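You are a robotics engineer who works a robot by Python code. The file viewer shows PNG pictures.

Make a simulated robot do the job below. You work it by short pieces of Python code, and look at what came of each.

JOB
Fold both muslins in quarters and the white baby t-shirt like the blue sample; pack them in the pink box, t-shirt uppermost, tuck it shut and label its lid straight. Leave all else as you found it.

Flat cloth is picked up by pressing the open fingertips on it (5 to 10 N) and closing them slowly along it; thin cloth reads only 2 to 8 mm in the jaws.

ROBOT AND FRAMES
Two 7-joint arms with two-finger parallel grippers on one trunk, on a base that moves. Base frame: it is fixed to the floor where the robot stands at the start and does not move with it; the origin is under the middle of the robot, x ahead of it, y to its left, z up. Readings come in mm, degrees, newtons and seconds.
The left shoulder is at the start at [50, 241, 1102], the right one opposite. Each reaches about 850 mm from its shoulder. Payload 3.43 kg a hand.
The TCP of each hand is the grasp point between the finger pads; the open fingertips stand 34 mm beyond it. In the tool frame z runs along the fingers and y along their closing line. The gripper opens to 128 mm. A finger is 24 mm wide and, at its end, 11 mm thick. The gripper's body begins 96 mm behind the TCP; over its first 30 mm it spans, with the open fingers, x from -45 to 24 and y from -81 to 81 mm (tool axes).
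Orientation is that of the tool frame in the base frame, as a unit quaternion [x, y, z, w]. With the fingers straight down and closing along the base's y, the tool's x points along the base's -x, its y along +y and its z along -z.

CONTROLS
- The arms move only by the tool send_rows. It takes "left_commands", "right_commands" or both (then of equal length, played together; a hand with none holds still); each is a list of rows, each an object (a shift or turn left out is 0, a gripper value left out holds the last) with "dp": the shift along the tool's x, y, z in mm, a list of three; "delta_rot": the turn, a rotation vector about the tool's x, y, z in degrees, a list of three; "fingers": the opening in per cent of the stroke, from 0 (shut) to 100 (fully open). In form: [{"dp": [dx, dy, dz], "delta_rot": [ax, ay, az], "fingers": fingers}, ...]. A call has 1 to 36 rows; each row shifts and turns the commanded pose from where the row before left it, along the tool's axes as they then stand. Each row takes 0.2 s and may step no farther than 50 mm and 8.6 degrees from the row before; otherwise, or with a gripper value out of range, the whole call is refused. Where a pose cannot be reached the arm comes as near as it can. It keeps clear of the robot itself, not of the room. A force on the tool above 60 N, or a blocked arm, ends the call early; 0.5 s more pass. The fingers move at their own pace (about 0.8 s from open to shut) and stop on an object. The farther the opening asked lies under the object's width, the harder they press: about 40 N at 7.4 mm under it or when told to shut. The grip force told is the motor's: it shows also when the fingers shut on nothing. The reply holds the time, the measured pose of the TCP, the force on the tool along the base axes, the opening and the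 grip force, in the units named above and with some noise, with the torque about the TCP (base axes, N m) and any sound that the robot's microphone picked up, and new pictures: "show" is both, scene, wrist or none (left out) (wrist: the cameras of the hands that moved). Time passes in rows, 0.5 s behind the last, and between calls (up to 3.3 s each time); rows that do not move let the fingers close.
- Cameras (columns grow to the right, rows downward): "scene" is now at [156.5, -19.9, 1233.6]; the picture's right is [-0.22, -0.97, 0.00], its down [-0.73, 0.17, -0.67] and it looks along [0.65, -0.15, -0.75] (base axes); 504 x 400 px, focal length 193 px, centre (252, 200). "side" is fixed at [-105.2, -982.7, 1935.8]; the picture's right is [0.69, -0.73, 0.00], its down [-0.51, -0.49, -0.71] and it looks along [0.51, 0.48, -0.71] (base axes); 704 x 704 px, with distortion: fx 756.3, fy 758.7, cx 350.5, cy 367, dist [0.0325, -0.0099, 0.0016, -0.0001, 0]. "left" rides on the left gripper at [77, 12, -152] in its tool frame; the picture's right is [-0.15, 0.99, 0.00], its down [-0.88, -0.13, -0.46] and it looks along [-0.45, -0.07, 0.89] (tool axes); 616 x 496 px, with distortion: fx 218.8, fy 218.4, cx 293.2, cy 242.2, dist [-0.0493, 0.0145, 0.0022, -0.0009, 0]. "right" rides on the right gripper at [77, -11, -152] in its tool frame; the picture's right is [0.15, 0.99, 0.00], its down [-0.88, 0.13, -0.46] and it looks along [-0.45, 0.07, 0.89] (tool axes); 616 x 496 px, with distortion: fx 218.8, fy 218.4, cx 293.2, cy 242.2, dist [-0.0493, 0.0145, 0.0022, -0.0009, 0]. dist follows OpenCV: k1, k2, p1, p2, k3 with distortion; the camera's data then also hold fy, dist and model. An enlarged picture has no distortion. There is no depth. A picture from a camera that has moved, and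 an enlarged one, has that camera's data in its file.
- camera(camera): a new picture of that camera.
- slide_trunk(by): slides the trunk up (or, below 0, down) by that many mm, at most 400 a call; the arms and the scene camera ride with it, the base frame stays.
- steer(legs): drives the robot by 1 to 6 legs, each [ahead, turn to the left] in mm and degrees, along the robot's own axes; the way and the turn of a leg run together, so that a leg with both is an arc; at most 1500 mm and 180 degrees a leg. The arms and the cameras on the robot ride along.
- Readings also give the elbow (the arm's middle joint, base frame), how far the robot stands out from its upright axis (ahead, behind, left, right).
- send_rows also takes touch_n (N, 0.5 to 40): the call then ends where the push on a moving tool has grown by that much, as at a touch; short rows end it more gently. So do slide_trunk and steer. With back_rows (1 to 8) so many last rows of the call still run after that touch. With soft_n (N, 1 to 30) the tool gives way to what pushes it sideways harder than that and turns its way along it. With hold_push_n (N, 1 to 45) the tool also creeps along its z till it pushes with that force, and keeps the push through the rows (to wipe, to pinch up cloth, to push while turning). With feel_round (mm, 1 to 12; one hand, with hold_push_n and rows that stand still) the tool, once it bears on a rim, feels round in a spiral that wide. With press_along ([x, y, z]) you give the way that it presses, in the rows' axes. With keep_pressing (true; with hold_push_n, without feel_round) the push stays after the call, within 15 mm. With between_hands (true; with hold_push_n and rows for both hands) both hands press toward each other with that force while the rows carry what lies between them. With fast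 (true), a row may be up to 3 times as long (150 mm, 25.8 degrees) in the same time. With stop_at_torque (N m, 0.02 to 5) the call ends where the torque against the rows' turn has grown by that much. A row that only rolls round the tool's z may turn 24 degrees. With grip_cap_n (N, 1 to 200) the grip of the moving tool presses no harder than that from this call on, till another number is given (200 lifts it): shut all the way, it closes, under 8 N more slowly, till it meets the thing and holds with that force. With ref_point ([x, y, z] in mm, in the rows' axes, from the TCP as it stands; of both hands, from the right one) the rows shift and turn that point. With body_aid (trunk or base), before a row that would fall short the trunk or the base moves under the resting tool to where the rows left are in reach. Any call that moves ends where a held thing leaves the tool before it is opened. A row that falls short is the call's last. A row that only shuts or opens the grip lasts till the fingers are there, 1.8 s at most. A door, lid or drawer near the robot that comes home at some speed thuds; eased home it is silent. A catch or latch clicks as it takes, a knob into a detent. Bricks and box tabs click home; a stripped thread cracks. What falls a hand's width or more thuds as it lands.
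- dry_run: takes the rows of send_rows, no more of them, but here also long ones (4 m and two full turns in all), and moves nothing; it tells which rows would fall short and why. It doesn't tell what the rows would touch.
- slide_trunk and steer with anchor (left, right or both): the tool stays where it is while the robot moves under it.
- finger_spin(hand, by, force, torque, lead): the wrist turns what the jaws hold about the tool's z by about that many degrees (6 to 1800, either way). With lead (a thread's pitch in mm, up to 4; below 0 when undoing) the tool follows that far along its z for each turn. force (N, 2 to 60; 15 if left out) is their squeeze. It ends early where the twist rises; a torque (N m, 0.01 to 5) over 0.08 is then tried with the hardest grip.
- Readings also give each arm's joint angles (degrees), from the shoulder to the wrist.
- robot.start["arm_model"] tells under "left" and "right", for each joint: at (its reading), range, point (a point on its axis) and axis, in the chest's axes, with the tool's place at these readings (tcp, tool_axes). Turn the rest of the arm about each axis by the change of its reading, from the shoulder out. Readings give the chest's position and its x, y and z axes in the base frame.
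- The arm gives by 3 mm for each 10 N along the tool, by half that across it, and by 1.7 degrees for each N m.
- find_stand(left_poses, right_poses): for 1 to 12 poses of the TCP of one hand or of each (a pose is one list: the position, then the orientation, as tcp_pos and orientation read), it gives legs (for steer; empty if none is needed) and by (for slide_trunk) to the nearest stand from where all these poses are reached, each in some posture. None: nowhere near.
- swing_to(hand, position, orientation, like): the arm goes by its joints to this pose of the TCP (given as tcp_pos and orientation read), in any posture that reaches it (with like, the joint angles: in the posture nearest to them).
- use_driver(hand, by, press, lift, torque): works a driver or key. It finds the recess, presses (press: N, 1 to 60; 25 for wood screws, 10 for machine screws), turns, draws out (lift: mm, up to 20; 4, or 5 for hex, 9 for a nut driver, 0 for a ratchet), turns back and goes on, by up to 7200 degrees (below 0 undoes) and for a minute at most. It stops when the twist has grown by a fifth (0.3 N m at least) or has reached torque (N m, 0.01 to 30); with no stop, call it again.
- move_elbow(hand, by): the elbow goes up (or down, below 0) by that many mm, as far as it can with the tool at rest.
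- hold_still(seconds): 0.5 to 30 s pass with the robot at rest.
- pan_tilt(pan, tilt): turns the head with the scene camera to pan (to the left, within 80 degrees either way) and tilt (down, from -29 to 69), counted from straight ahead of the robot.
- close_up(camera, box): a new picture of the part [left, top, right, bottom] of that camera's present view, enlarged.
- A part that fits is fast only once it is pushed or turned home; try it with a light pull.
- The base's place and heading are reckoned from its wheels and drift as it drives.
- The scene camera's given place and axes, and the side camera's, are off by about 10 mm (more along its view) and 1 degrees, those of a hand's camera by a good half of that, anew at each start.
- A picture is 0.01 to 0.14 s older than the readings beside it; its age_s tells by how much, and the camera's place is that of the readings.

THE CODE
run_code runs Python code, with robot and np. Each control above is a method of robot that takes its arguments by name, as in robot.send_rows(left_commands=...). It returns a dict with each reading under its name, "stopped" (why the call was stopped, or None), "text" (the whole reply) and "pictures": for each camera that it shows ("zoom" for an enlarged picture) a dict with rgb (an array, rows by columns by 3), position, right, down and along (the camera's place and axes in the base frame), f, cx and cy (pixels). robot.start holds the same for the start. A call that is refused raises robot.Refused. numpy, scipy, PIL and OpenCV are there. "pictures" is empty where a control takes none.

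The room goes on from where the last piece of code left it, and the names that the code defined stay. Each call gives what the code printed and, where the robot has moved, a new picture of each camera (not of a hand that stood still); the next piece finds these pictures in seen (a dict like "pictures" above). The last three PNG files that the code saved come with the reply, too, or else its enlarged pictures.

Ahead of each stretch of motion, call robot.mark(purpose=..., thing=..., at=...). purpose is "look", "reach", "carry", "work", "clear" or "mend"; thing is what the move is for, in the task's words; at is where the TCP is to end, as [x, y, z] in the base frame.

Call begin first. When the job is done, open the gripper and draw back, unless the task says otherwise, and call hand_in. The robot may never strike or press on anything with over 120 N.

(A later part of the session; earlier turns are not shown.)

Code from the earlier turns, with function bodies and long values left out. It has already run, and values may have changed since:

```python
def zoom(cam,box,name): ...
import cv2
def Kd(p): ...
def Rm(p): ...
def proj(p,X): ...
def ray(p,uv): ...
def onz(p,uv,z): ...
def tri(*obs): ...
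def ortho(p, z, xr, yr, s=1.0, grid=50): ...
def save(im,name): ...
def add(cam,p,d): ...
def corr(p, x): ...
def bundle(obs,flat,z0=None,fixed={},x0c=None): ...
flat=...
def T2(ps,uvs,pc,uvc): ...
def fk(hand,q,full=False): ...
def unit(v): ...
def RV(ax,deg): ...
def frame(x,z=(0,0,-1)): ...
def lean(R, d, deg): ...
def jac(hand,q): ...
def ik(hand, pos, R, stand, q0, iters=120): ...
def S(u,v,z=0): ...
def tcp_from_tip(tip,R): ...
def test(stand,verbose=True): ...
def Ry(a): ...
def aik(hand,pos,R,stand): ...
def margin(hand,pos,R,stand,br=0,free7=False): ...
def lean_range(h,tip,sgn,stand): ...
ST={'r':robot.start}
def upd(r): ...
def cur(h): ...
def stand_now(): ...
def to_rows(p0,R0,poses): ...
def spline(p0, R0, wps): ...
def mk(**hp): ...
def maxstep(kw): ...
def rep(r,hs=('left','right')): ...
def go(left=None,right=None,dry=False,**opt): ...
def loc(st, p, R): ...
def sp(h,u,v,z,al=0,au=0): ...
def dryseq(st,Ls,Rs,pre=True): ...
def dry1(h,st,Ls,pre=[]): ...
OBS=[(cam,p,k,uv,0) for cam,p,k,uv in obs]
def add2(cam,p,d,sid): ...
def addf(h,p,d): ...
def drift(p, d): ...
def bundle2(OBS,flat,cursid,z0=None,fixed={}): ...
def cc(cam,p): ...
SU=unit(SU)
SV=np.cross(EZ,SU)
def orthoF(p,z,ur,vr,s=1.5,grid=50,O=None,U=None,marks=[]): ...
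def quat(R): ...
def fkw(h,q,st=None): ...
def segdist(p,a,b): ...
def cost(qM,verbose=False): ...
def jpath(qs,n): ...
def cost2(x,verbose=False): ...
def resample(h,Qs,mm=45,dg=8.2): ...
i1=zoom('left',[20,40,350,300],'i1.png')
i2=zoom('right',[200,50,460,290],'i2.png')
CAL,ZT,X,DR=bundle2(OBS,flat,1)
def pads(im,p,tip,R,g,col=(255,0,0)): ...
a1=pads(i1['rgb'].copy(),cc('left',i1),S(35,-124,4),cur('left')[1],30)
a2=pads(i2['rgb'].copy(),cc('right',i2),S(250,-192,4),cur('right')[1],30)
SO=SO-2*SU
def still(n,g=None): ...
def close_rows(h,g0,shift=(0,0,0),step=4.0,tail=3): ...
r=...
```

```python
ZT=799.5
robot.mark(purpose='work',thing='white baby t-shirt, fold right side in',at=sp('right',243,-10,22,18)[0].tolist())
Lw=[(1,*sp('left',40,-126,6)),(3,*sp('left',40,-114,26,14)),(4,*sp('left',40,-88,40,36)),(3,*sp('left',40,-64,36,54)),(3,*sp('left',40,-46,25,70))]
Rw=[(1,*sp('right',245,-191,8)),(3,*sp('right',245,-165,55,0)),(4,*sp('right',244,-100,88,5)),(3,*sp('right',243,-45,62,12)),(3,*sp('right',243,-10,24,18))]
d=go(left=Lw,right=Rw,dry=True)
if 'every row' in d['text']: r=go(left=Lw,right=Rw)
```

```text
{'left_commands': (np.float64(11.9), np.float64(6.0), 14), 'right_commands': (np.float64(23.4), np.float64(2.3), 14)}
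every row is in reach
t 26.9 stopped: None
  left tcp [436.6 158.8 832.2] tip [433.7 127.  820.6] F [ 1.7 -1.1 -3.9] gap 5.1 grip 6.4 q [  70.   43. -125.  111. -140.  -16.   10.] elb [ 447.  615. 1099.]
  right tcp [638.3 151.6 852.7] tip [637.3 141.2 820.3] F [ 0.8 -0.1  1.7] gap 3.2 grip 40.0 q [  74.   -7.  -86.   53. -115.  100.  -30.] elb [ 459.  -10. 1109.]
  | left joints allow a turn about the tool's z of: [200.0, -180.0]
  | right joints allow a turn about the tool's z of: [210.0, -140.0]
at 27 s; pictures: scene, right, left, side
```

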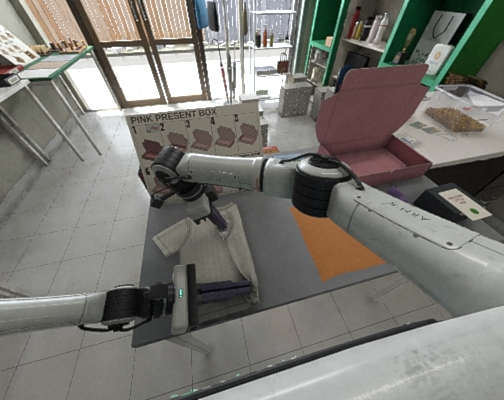

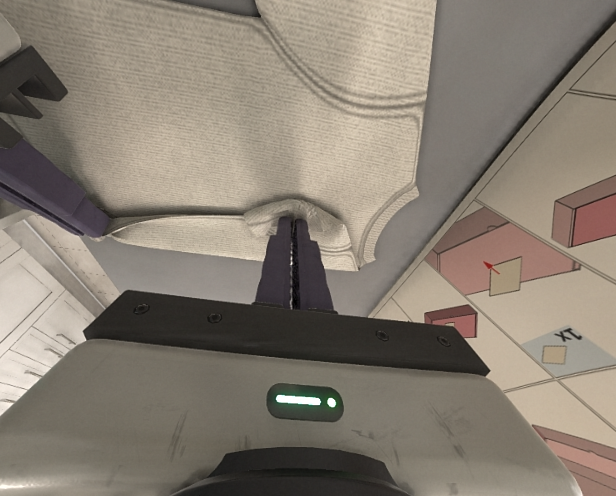

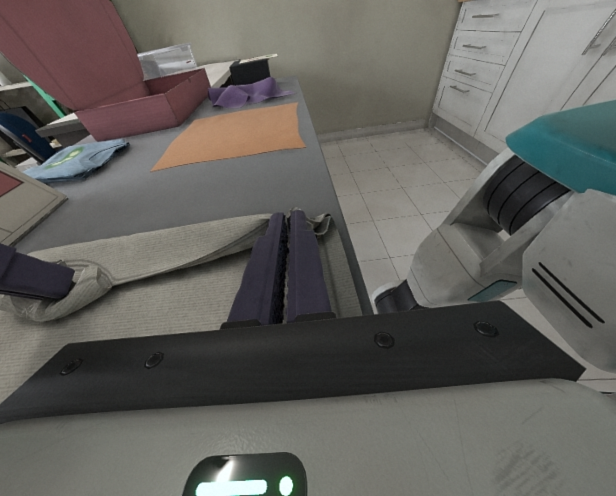

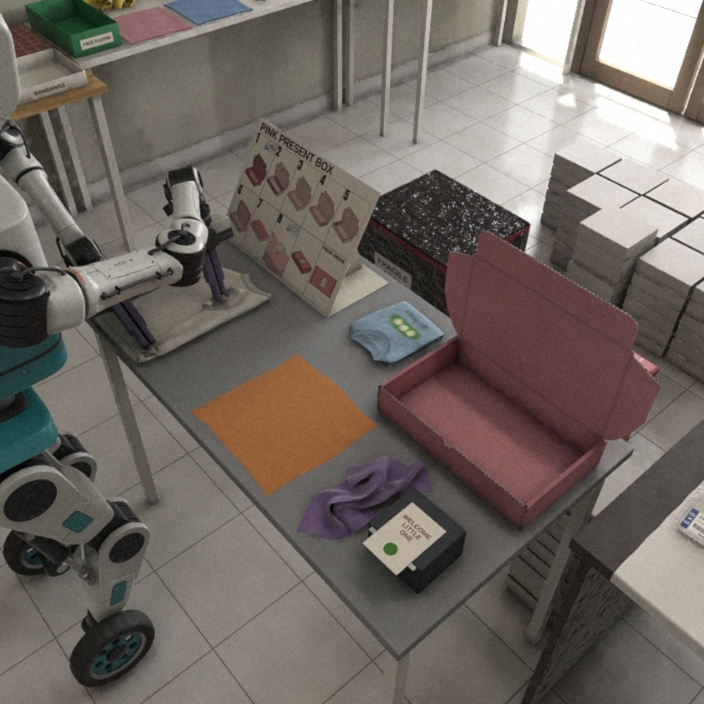

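```python
def shots(sidebox=[90,235,300,390],scenebox=[135,180,295,340]):
    a=robot.close_up(camera='side',box=sidebox)['pictures']['zoom']; b=robot.close_up(camera='scene',box=scenebox)['pictures']['zoom']
    return a,b
a,b=shots()
save(a['rgb'],'k1.png'); save(b['rgb'],'k2.png')
save(np.hstack([orthoF(cc('scene',b),ZT+6,(-30,400),(-150,250),1.5,grid=25),orthoF(cc('side',a),ZT+6,(-30,400),(-150,250),1.5,grid=25)]),'o1.png')
```

```text
at 27 s; pictures: k1.png, k2.png, o1.png
```

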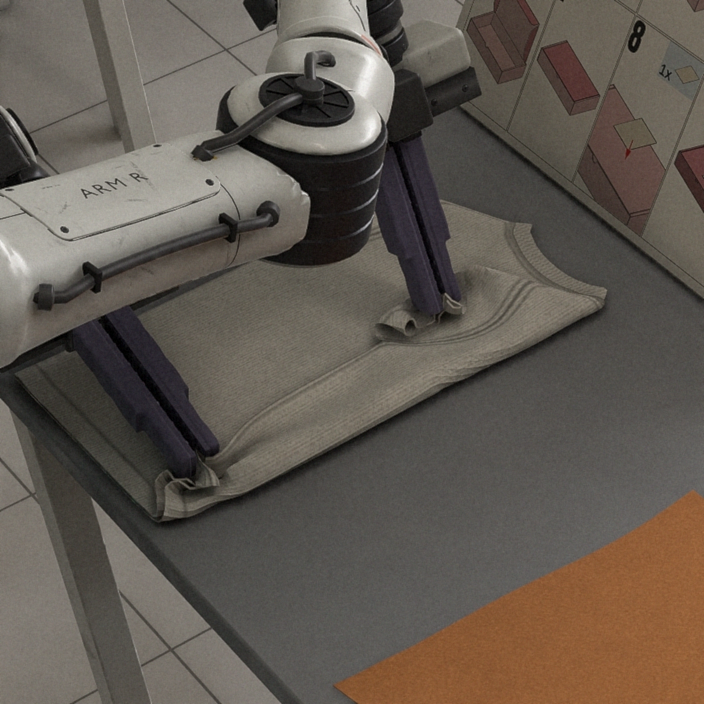

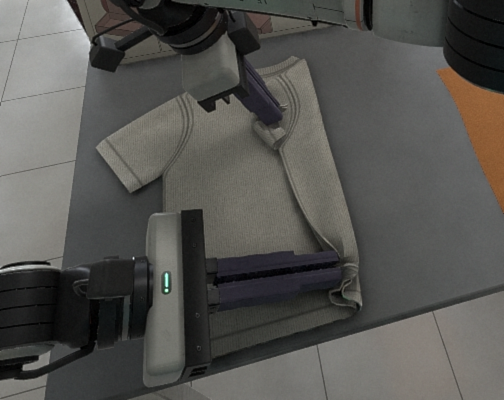

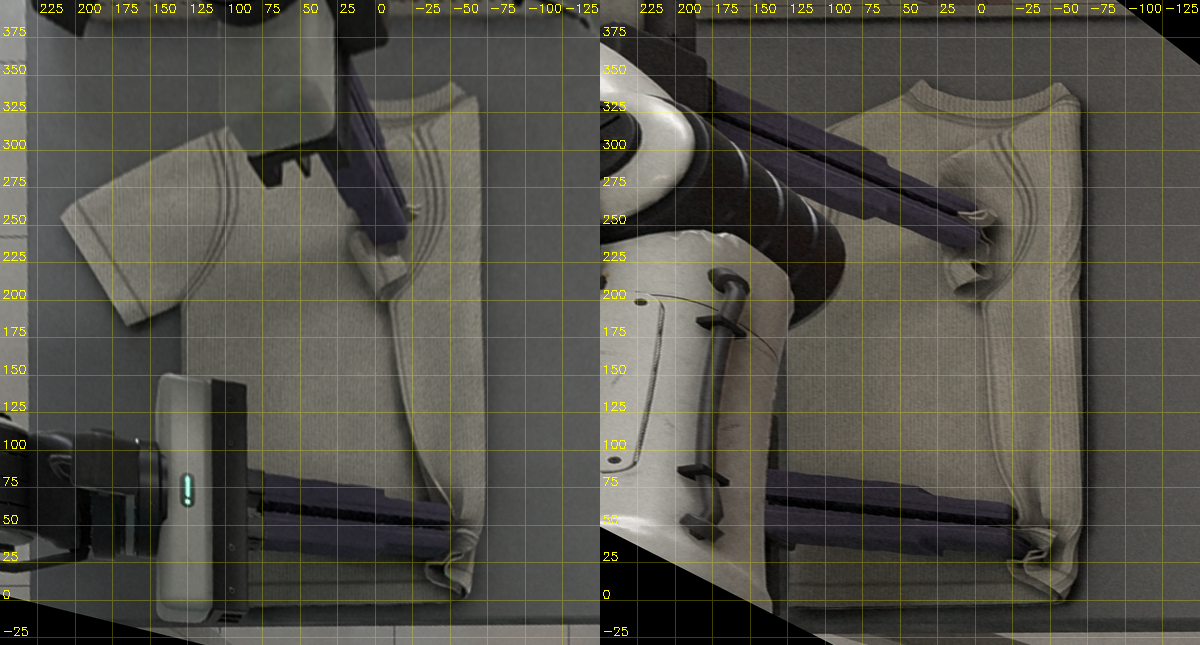

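```python
robot.mark(purpose='clear',thing='white baby t-shirt',at=sp('right',243,50,70,0)[0].tolist())
Lw=[(2,*sp('left',40,-40,22,70),13),(2,*sp('left',40,-36,21,70),13),(4,*sp('left',40,-2,24,70),13),(4,*sp('left',45,45,70,60),30)]
Rw=[(2,*sp('right',243,-4,24,17),13),(2,*sp('right',243,0,24,16),13),(4,*sp('right',243,35,28,9),13),(4,*sp('right',250,40,85,0),30)]
d=go(left=Lw,right=Rw,dry=True)
if 'every row' in d['text']: r=go(left=Lw,right=Rw)
a,b=shots()
save(a['rgb'],'k1.png'); save(b['rgb'],'k2.png')
save(np.hstack([orthoF(cc('scene',b),ZT+6,(-30,400),(-150,250),1.5,grid=25),orthoF(cc('side',a),ZT+6,(-30,400),(-150,250),1.5,grid=25)]),'o1.png')
```

```text
{'left_commands': (np.float64(22.1), np.float64(2.5), 12), 'right_commands': (np.float64(20.4), np.float64(2.3), 12)}
every row is in reach
t 29.7 stopped: None
  left tcp [449.  244.9 886.7] tip [446.3 215.5 869.8] F [ 1.1 -1.5 -3.6] gap 29.9 grip 0.0 q [ 101.   53. -147.  124. -155.  -16.   33.] elb [ 427.  660. 1214.]
  right tcp [650.3 191.9 918.7] tip [650.2 191.9 884.7] F [-0.1 -1.   1.5] gap 30.1 grip 0.0 q [  77.   -1.  -76.   62. -108.   96.  -29.] elb [ 465.  -43. 1129.]
  | left joints allow a turn about the tool's z of: [210.0, -140.0]
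  | right joints allow a turn about the tool's z of: [210.0, -140.0]
at 30 s; pictures: scene, right, left, side, k1.png, k2.png, o1.png
```

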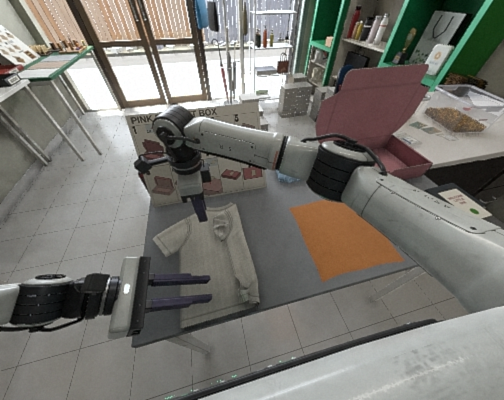

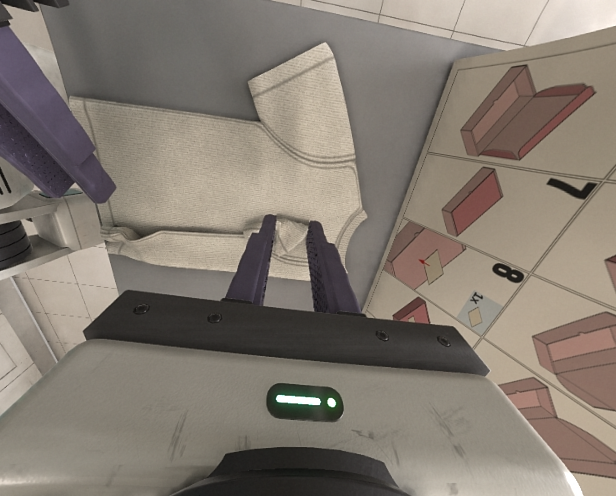

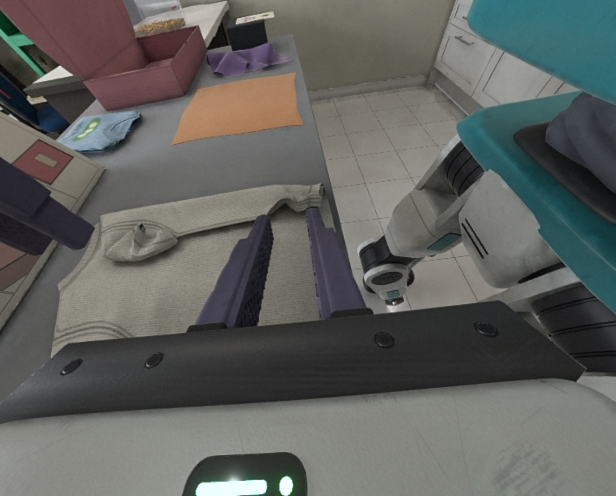

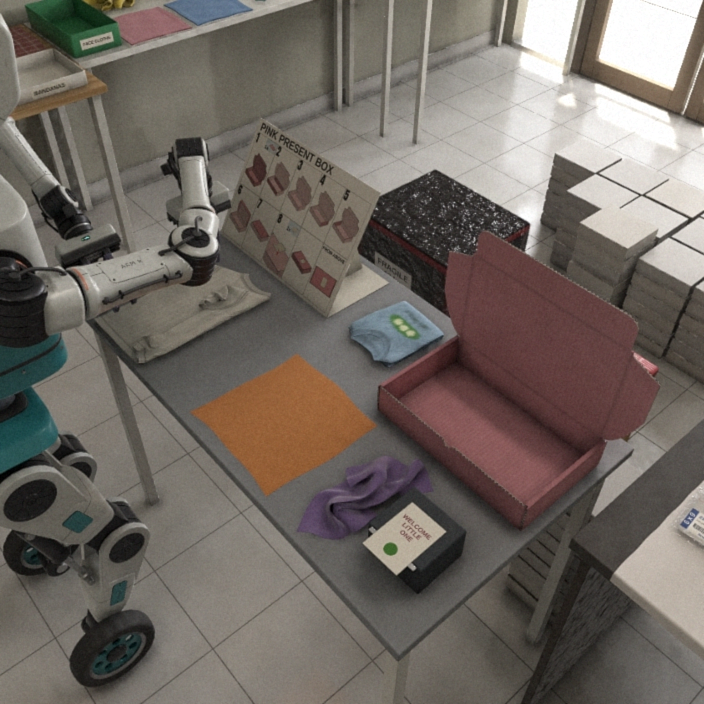

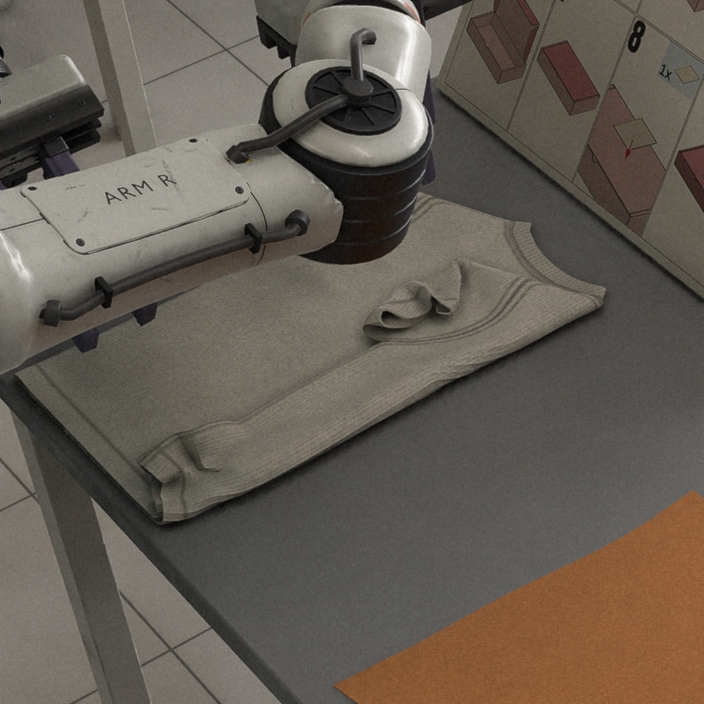

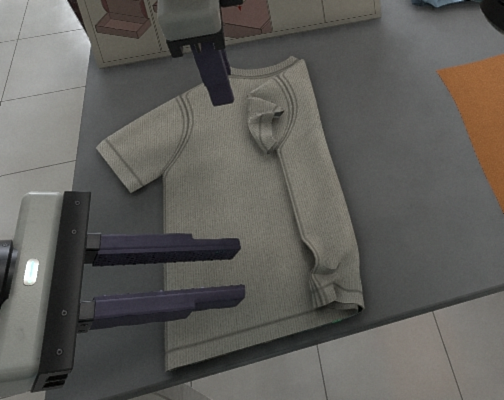

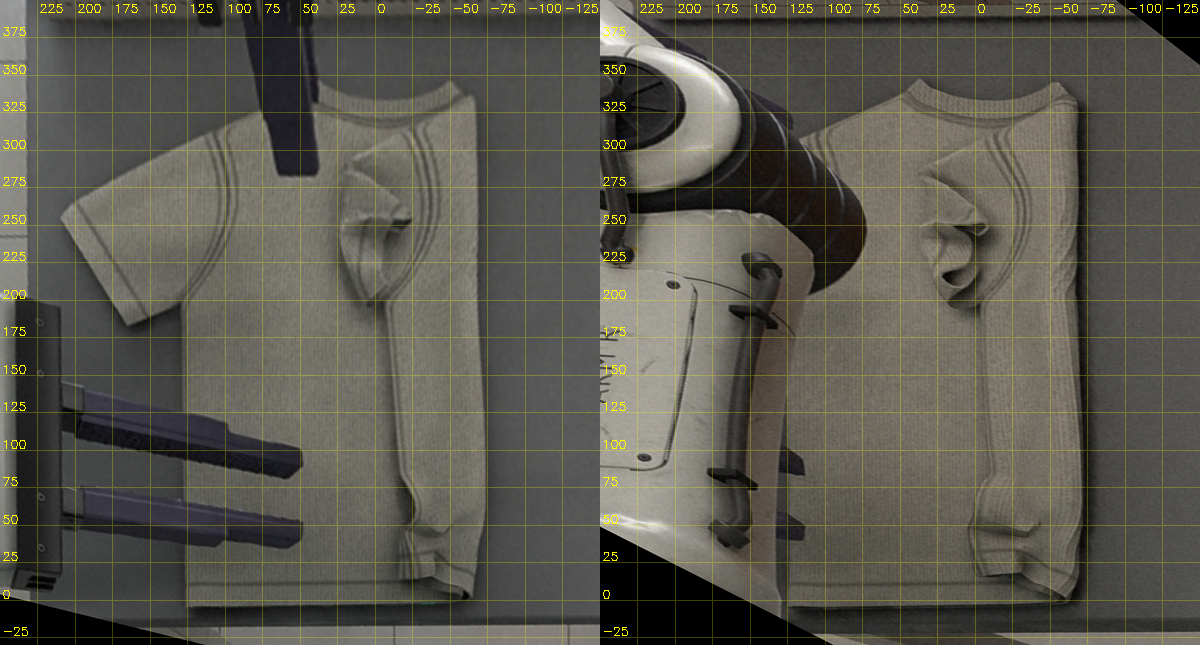

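```python
Rw=[(4,*sp('right',245,-30,55,0),16),(3,*sp('right',243,-42,13,0),16),(3,*sp('right',243,-5,12,0),16),(4,*sp('right',243,45,11.5,0),16),(3,*sp('right',243,78,13,-5),16),(4,*sp('right',170,95,60,-5),30)]
Lw=[(8,*sp('left',45,150,120,25),30),(13,*sp('left',130,330,130,0),30)]
d=go(left=Lw,right=Rw,dry=True)
```

```text
{'left_commands': (np.float64(17.1), np.float64(4.4), 21), 'right_commands': (np.float64(32.5), np.float64(1.7), 21)}
left hand would fall short: row 1, 2, 3, 4, 5, 6, 7, 8, 9, 10, 11, 12, 13, 14, 15, 16, 17, 18, 19, 20, 21 (row 1: joint 3, 5 at its end (1 is at the shoulder); short by 11.0 mm and 3.0 degrees; another posture of the arm reaches the last pose; with body_aid the robot looks for a place from which the rows are in reach)
at 30 s; pictures: scene, side
```

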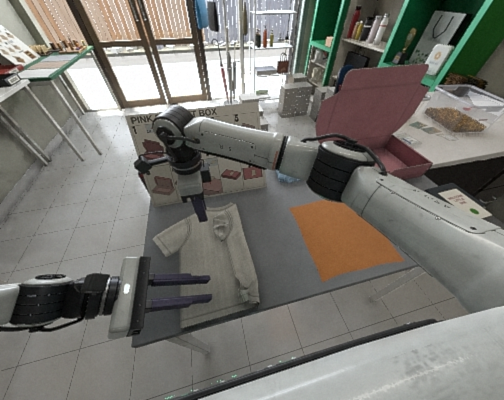

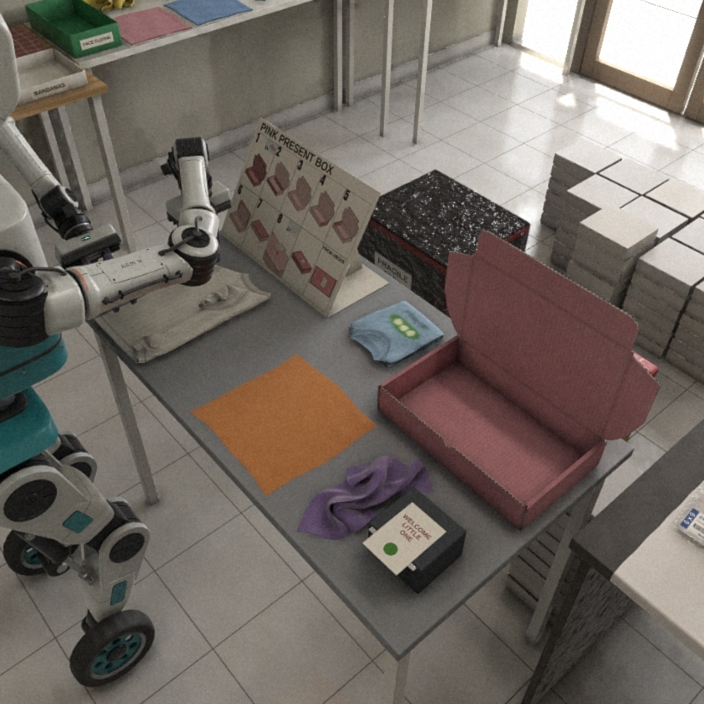

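```python
def bestq(h,p,R,q3=-95):
    Q,mar,E,W=aik(h,p,R,stand_now()); i=np.argmin(np.abs(Q[0,:,2]-q3)+1000*(mar[0]<5)); return Q[0,i]
def showswing(h,q1,n=7):
    q0=np.array(ST['r'][h+'_joint angles'])
    for t in np.linspace(0,1,n):
        p,R,pts=fkw(h,q0+(q1-q0)*t); print(np.round(p+34*R[:,2]),R[:,2].round(2),'cam',np.round(p+R@[95,0,-160]),'w',np.round(pts[5]),'e',np.round(pts[3]))
pe,Re=sp('left',205,285,90,10); q1=bestq('left',pe,Re,-105); print(q1); showswing('left',q1)
```

```text
[  98.    59.3 -107.3   98.5  -79.3   73.   -53.2]
[446. 214. 870.] [-0.1 -0.9 -0.5] cam [ 457.  334. 1049.] w [ 468.  447. 1005.] e [ 428.  659. 1214.]
[552. 239. 853.] [ 0.2 -0.8 -0.6] cam [ 504.  325. 1045.] w [ 501.  444. 1020.] e [ 425.  662. 1213.]
[632. 286. 845.] [ 0.4 -0.6 -0.7] cam [ 550.  324. 1041.] w [ 533.  445. 1040.] e [ 422.  665. 1212.]
[676. 342. 844.] [ 0.4 -0.4 -0.8] cam [ 590.  333. 1042.] w [ 563.  449. 1064.] e [ 419.  668. 1212.]
[686. 392. 848.] [ 0.3 -0.2 -0.9] cam [ 617.  347. 1048.] w [ 590.  457. 1092.] e [ 416.  671. 1211.]
[666. 425. 862.] [ 0.2 -0.2 -1. ] cam [ 628.  363. 1065.] w [ 614.  469. 1123.] e [ 412.  674. 1211.]
[629. 439. 890.] [-0.  -0.2 -1. ] cam [ 623.  380. 1097.] w [ 633.  486. 1155.] e [ 408.  677. 1211.]
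at 30 s; pictures: none, as the robot has not moved
```

```python
robot.mark(purpose='work',thing='white baby t-shirt, brush right sleeve flat',at=sp('right',243,-42,13)[0].tolist())
r=go(right=[(4,*sp('right',245,-30,55,0),16),(3,*sp('right',243,-42,14,0),16)])
robot.mark(purpose='reach',thing='white baby t-shirt, left sleeve',at=pe.tolist())
pe,Re=sp('left',205,300,90,15); q1=bestq('left',pe,Re,-105)
r=upd(robot.swing_to(hand='left',position=pe.tolist(),orientation=quat(Re),like=q1.tolist())); rep(r,['left'])
robot.mark(purpose='work',thing='white baby t-shirt, brush right sleeve flat',at=sp('right',243,78,13)[0].tolist())
Rw=[(4,*sp('right',243,-5,12,0),16),(4,*sp('right',243,45,11.5,0),16),(3,*sp('right',243,76,13,-5),16),(4,*sp('right',170,95,60,-5),30),(5,*sp('right',45,120,45,0),30)]
d=go(right=Rw,dry=True)
if 'every row' in d['text']: r=go(right=Rw)
def look3():
    a,b=shots()
    save(a['rgb'],'k1.png'); save(b['rgb'],'k2.png')
    save(np.hstack([orthoF(cc('scene',b),ZT+6,(-30,400),(-150,250),1.5,grid=25),orthoF(cc('side',a),ZT+6,(-30,400),(-150,250),1.5,grid=25)]),'o1.png')
look3()
```

```text
t 31.6 stopped: None
  right tcp [634.7 109.9 847.2] tip [634.6 109.9 813.2] F [ 0.  -0.5  1.9] gap 16.1 grip 0.0 q [  69.   13.  -78.   75. -112.   91.  -31.] elb [ 441.  -119.1 1085. ]
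  | right joints allow a turn about the tool's z of: [220.0, -140.0]
t 34.2 stopped: None
  left tcp [630.7 462.7 922.4] tip [630.  453.9 889.6] F [ 0.7  0.2 -1.9] gap 29.9 grip 0.0 q [ 100.   62. -111.   96.  -73.   69.  -61.] elb [ 393.  689. 1215.]
{'right_commands': (np.float64(29.6), np.float64(1.7), 20)}
every row is in reach
t 38.7 stopped: None
  right tcp [453.1 290.1 877.3] tip [453.2 290.1 843.3] F [ 0.3 -0.3  1.1] gap 30.1 grip 0.0 q [  68.   -8.  -86.   93. -112.   98.    8.] elb [ 448.   -8. 1077.]
  | right joints allow a turn about the tool's z of: [170.0, -180.0]
at 39 s; pictures: scene, right, left, side, k1.png, k2.png, o1.png
```

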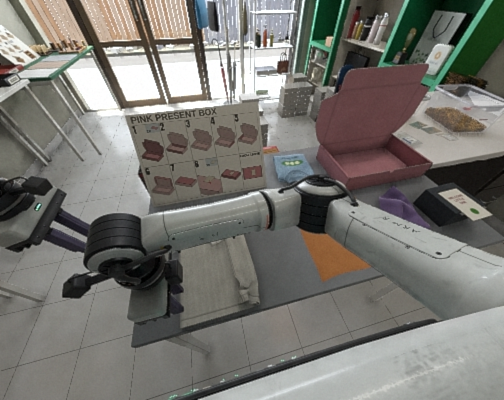

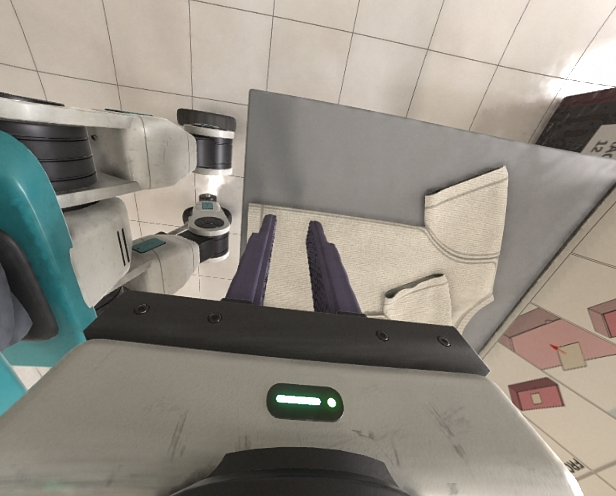

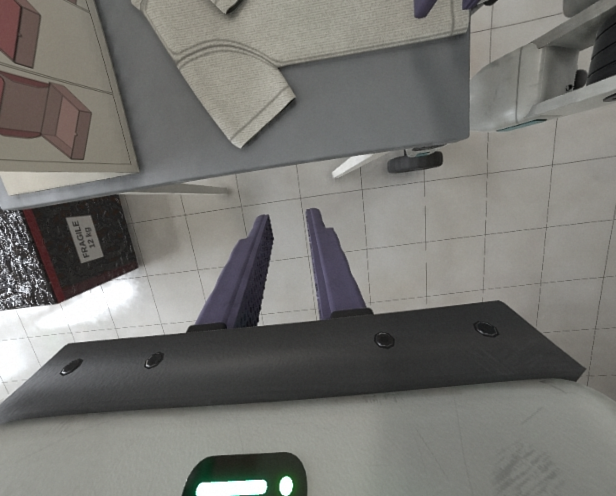

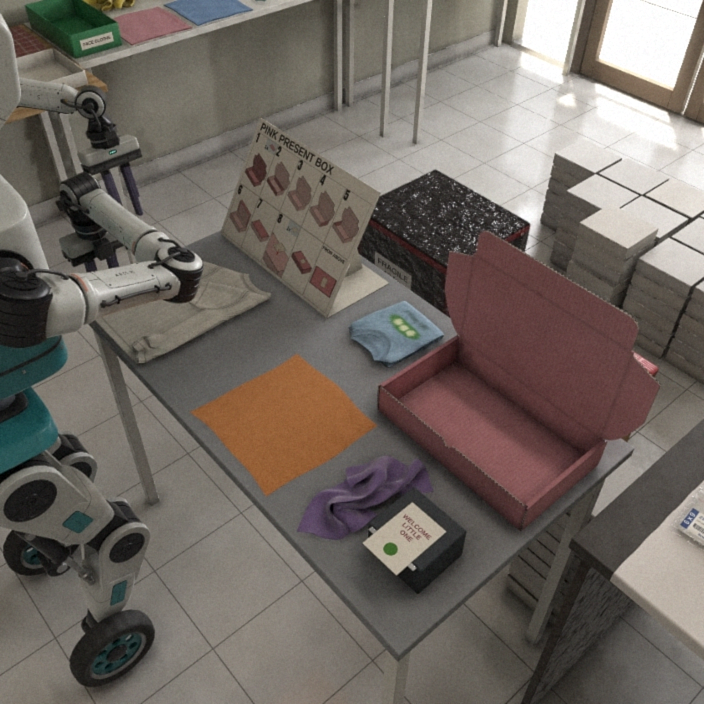

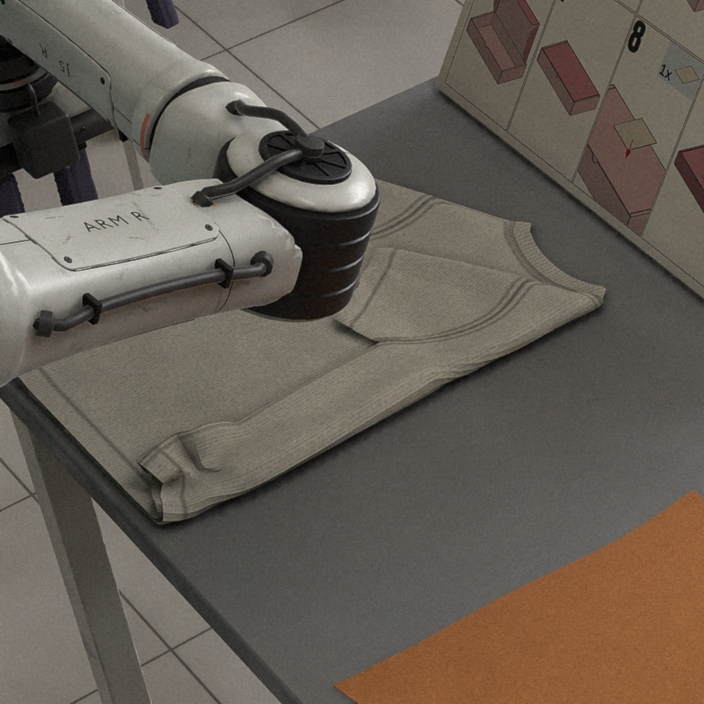

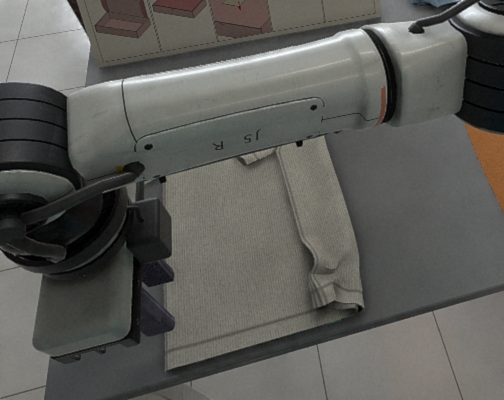

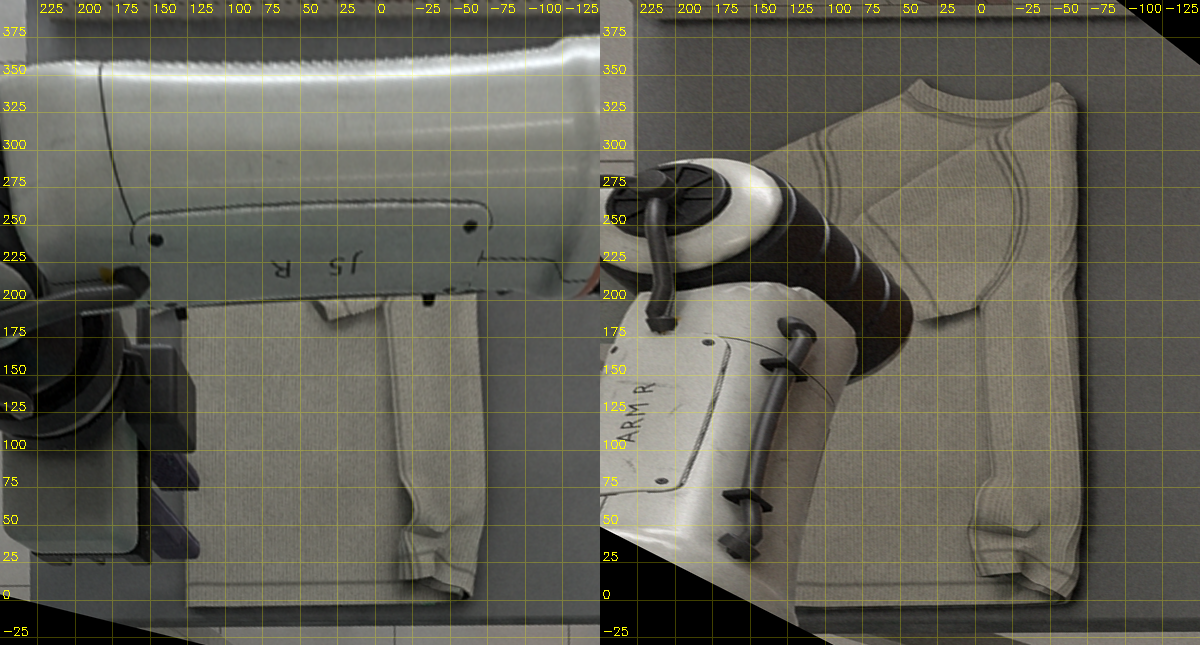

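```python
i2=robot.close_up(camera='right',box=[230,120,530,360])['pictures']['zoom']
i1=robot.close_up(camera='left',box=[120,0,500,200])['pictures']['zoom']
mk_=[(28,119),(244,183)]
save(np.hstack([orthoF(cc('right',i2),ZT+4,(-30,400),(-50,250),1.8,grid=25,marks=mk_),orthoF(cc('left',i1),ZT+4,(-30,400),(-50,250),1.8,grid=25,marks=mk_)]),'o1.png')
```

```text
at 39 s; pictures: o1.png
```

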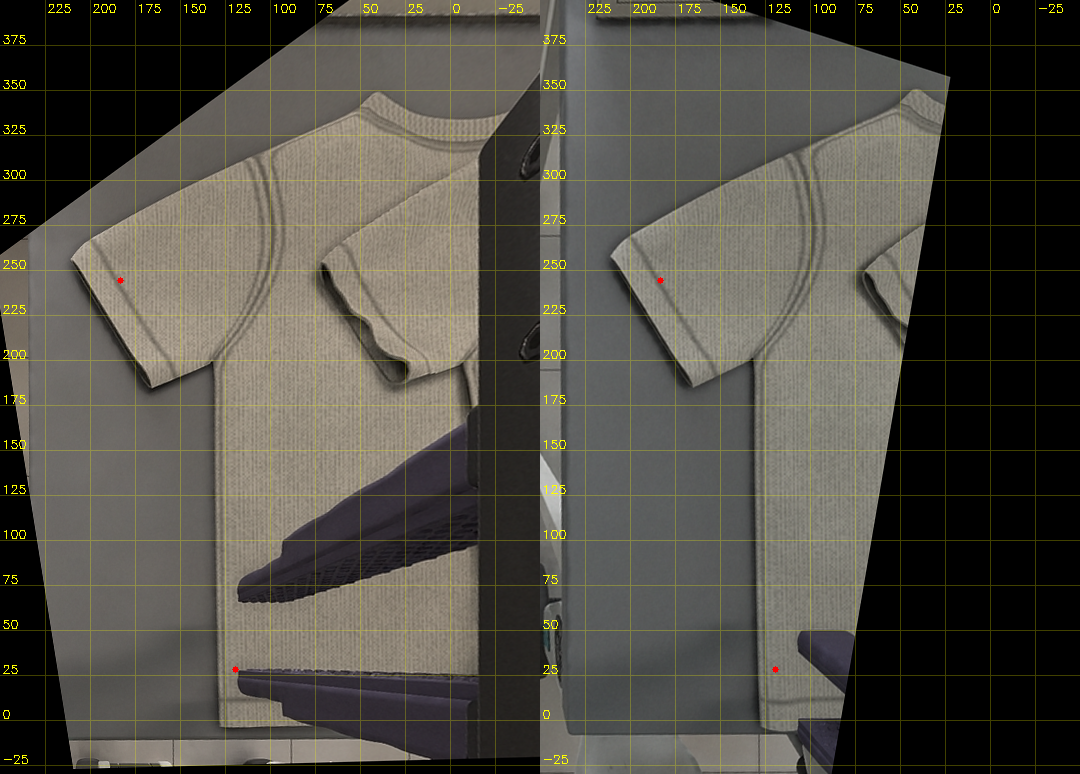

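```python
def pinch(gs,shifts={},push=7,settle=4):
    kw={}
    for h,g in gs.items(): kw[h+'_commands']=still(settle)+close_rows(h,g,shifts.get(h,(0,0,0)))
    n=max(len(v) for v in kw.values())
    for k in kw: kw[k]=kw[k]+still(n-len(kw[k]),0)
    r=upd(robot.send_rows(**kw,hold_push_n=push)); rep(r,list(gs)); return r
robot.mark(purpose='reach',thing='white baby t-shirt, left sleeve and hem corner',at=sp('left',245,185,3)[0].tolist())
Lw=[(6,*sp('left',243,195,45,0),26),(4,*sp('left',245,185,7,0),26)]
Rw=[(6,*sp('right',27,121,25,0),26),(4,*sp('right',26,121,7,0),26)]
d=go(left=Lw,right=Rw,dry=True)
if 'every row' in d['text']:
    r=go(left=Lw,right=Rw)
    robot.mark(purpose='work',thing='white baby t-shirt, pinch left side',at=sp('left',245,185,3)[0].tolist())
    r=pinch({'left':26,'right':26},{'left':-4*SU,'right':7*SU})
```

```text
{'left_commands': (np.float64(30.0), np.float64(2.5), 10), 'right_commands': (np.float64(5.0), np.float64(0.0), 10)}
every row is in reach
t 41.2 stopped: None
  left tcp [657.9 336.9 840.4] tip [657.7 336.8 806.4] F [ 0.6 -0.3  0.4] gap 26.0 grip 0.0 q [  92.   32. -115.   85.  -86.   67.  -38.] elb [ 495.  560. 1193.]
  right tcp [434.8 293.4 841. ] tip [434.9 293.4 807. ] F [ 0.6 -0.2  2. ] gap 26.2 grip 0.1 q [  64.   -8.  -90.   94. -115.   95.   10.] elb [ 440.   -7. 1059.]
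  | left joints allow a turn about the tool's z of: [130.0, -210.0]
  | right joints allow a turn about the tool's z of: [180.0, -180.0]
t 43.7 stopped: None
  left tcp [655.3 335.9 836.5] tip [655.2 335.9 802.5] F [0.3 1.  7.6] gap 3.9 grip 6.6 q [  92.   32. -115.   85.  -86.   66.  -37.] elb [ 495.  560. 1191.]
  right tcp [440.5 293.4 836.7] tip [440.4 293.4 802.7] F [ 0.  -0.4  6. ] gap 0.0 grip 31.7 q [  64.   -8.  -90.   92. -115.   94.    8.] elb [ 440.   -7. 1059.]
  | left joints allow a turn about the tool's z of: [130.0, -210.0]
  | right joints allow a turn about the tool's z of: [180.0, -180.0]
at 44 s; pictures: scene, right, left, side
```

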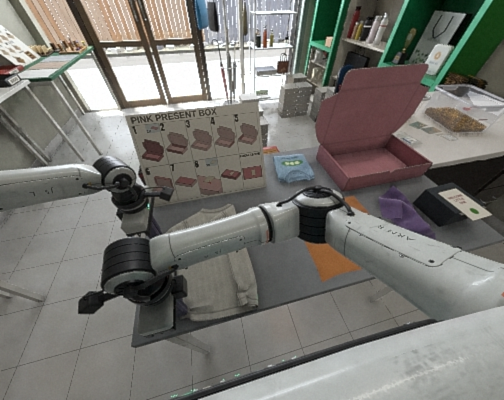

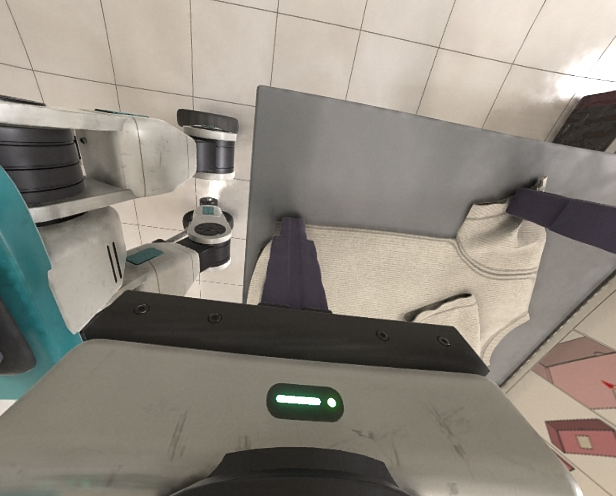

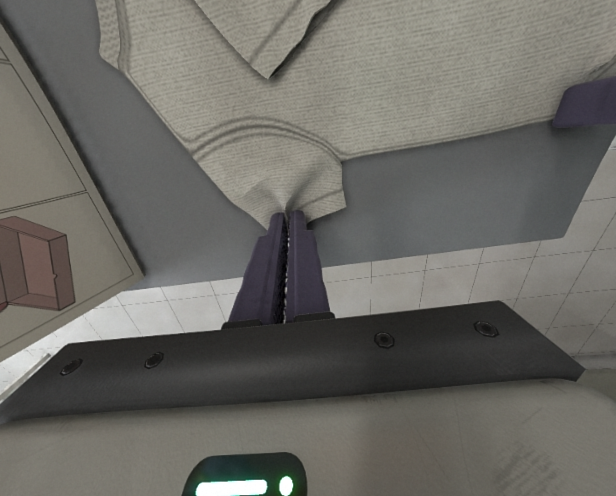

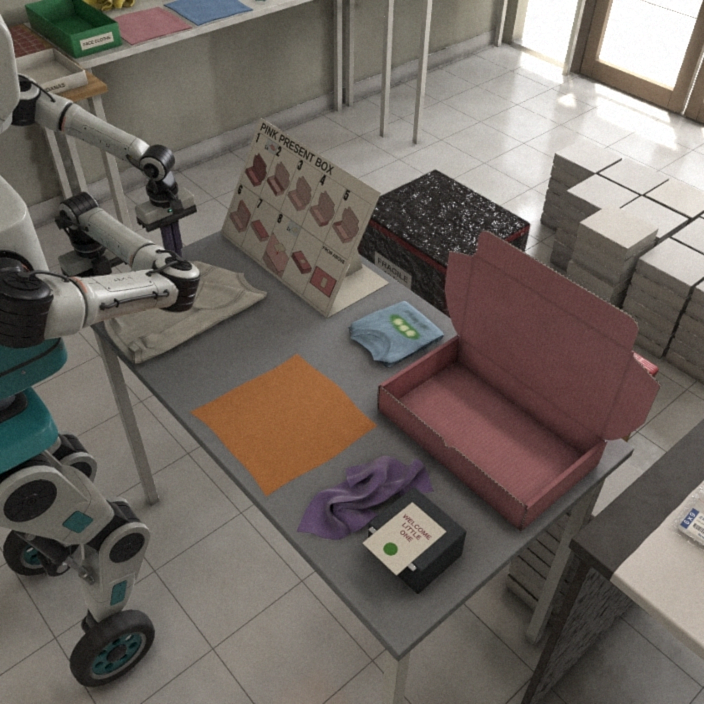

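```python
j1=zoom('left',[500,50,616,150],'j1.png')
j2=zoom('right',[220,170,360,300],'j2.png')
a,b=shots()
save(np.hstack([orthoF(cc('scene',b),ZT+6,(-30,400),(-150,250),1.5,grid=25),orthoF(cc('side',a),ZT+6,(-30,400),(-150,250),1.5,grid=25)]),'o1.png')
```

```text
at 44 s; pictures: j1.png, j2.png, o1.png
```

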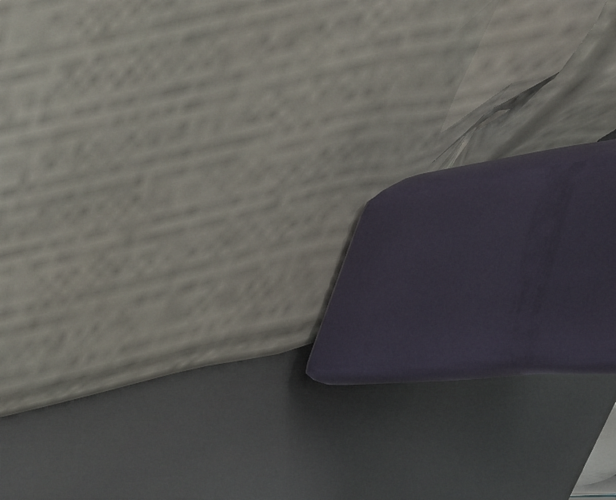

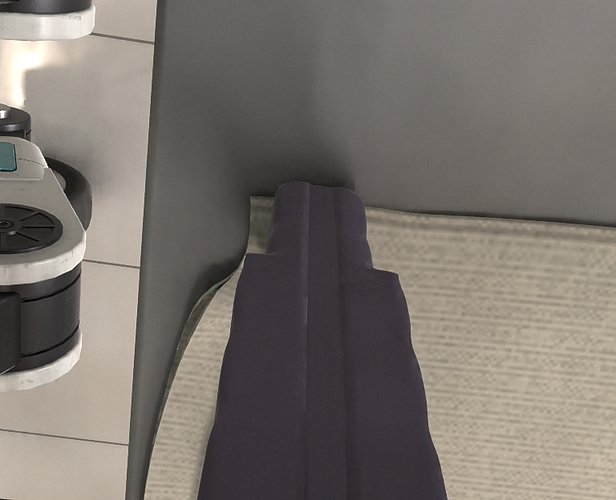

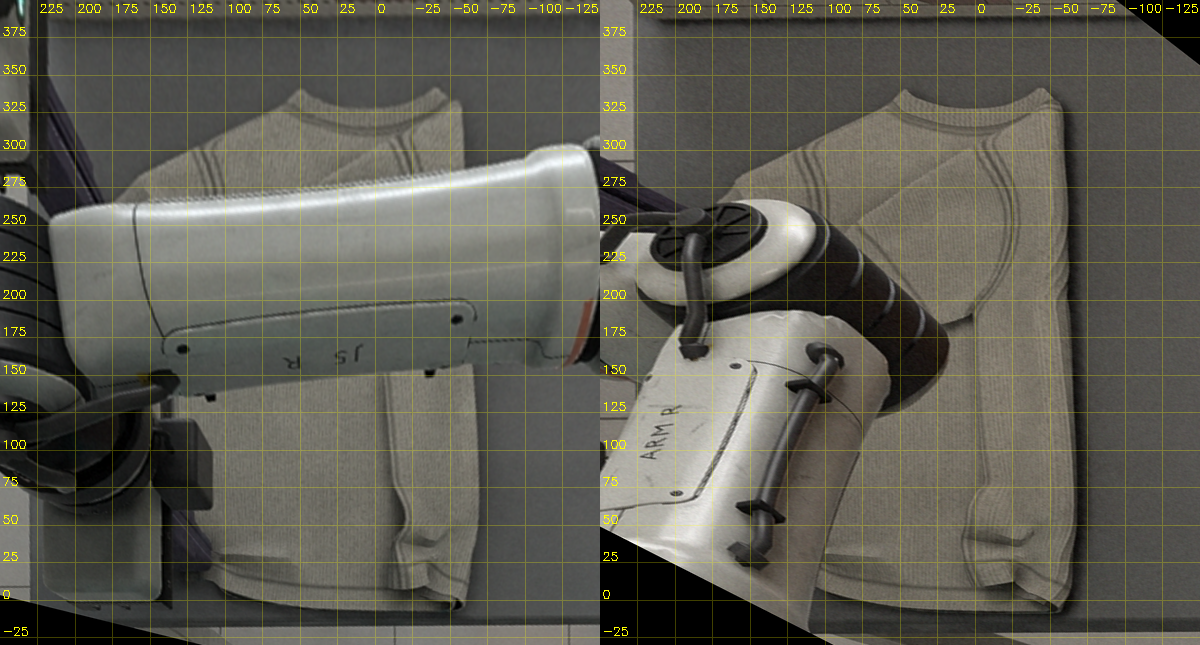

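```python
robot.mark(purpose='work',thing='white baby t-shirt, fold left side in',at=sp('left',241,44,24,-18)[0].tolist())
Rw=[(1,*sp('right',32,121,6)),(3,*sp('right',32,112,24,-14))]
Lw=[(1,*sp('left',242,185,8)),(3,*sp('left',242,163,48,0))]
r=go(left=Lw,right=Rw)
j1=zoom('left',[470,30,616,170],'j1.png')
j2=zoom('right',[200,150,400,300],'j2.png')
```

```text
t 45.0 stopped: None
  left tcp [652.8 314.9 878.5] tip [652.7 315.  844.5] F [-0.2 -0.4 -1.3] gap 3.9 grip 6.7 q [  96.   30. -112.   87.  -84.   71.  -35.] elb [ 497.  553. 1211.]
  right tcp [440.2 275.4 854. ] tip [441.2 283.7 821. ] F [ 0.2 -0.4  0.7] gap 0.0 grip 31.2 q [  62.    6.  -86.  108. -119.   85.    9.] elb [ 433.  -81. 1047.]
  | left joints allow a turn about the tool's z of: [130.0, -210.0]
  | right joints allow a turn about the tool's z of: [190.0, -190.0]
at 45 s; pictures: scene, right, left, side, j1.png, j2.png
```

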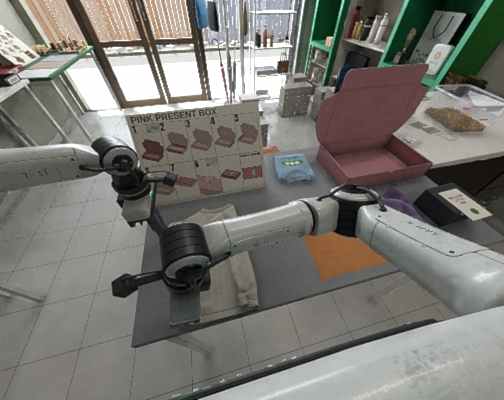

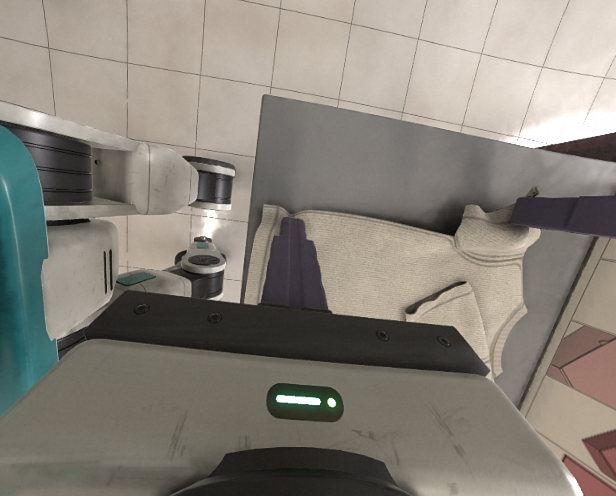

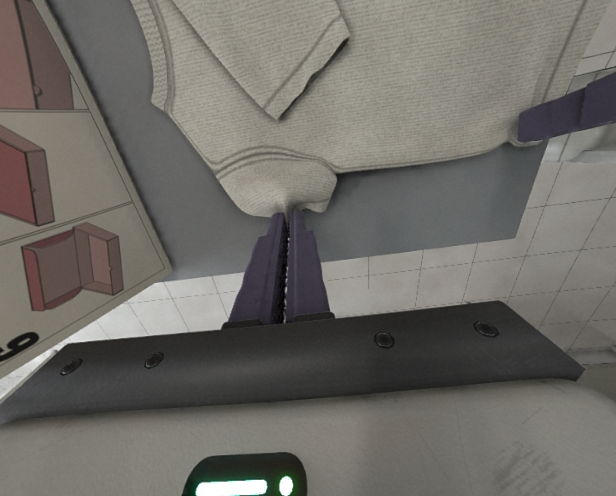

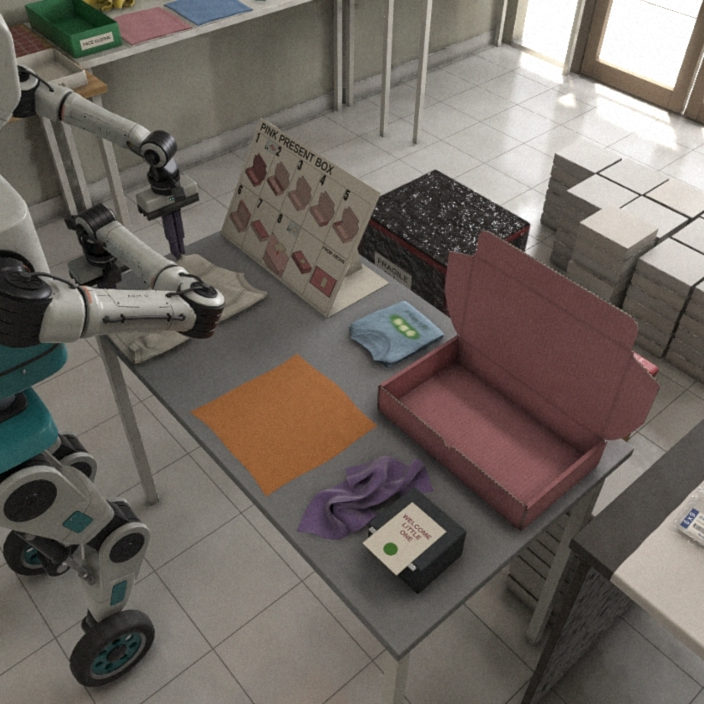

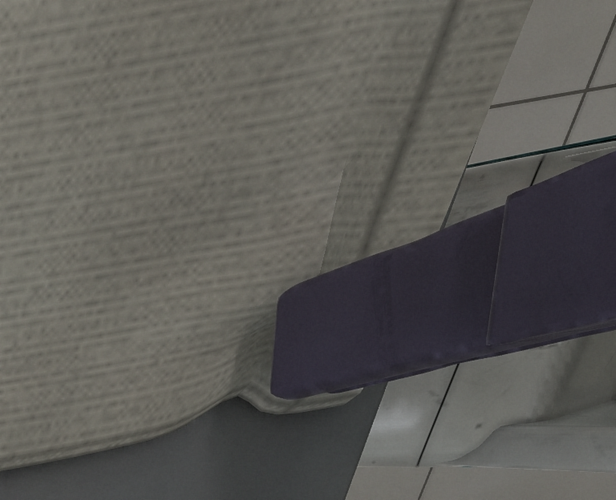

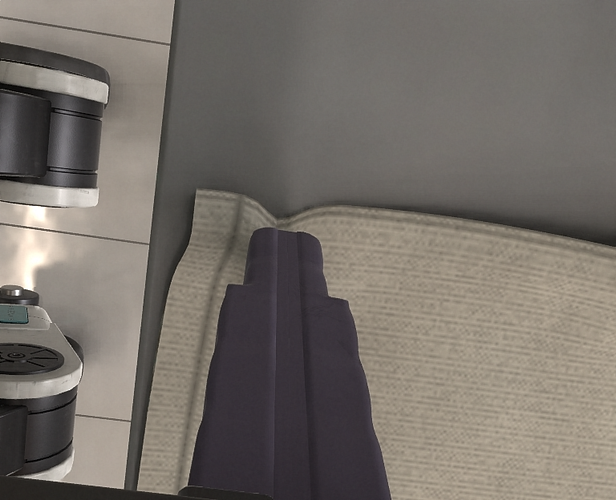

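```python
save(np.hstack([orthoF(cc('right',j2),ZT+5,(-30,130),(40,180),3.5,grid=20),orthoF(cc('left',j1),ZT+5,(-30,130),(40,180),3.5,grid=20)]),'o1.png')
```

```text
at 45 s; pictures: o1.png
```

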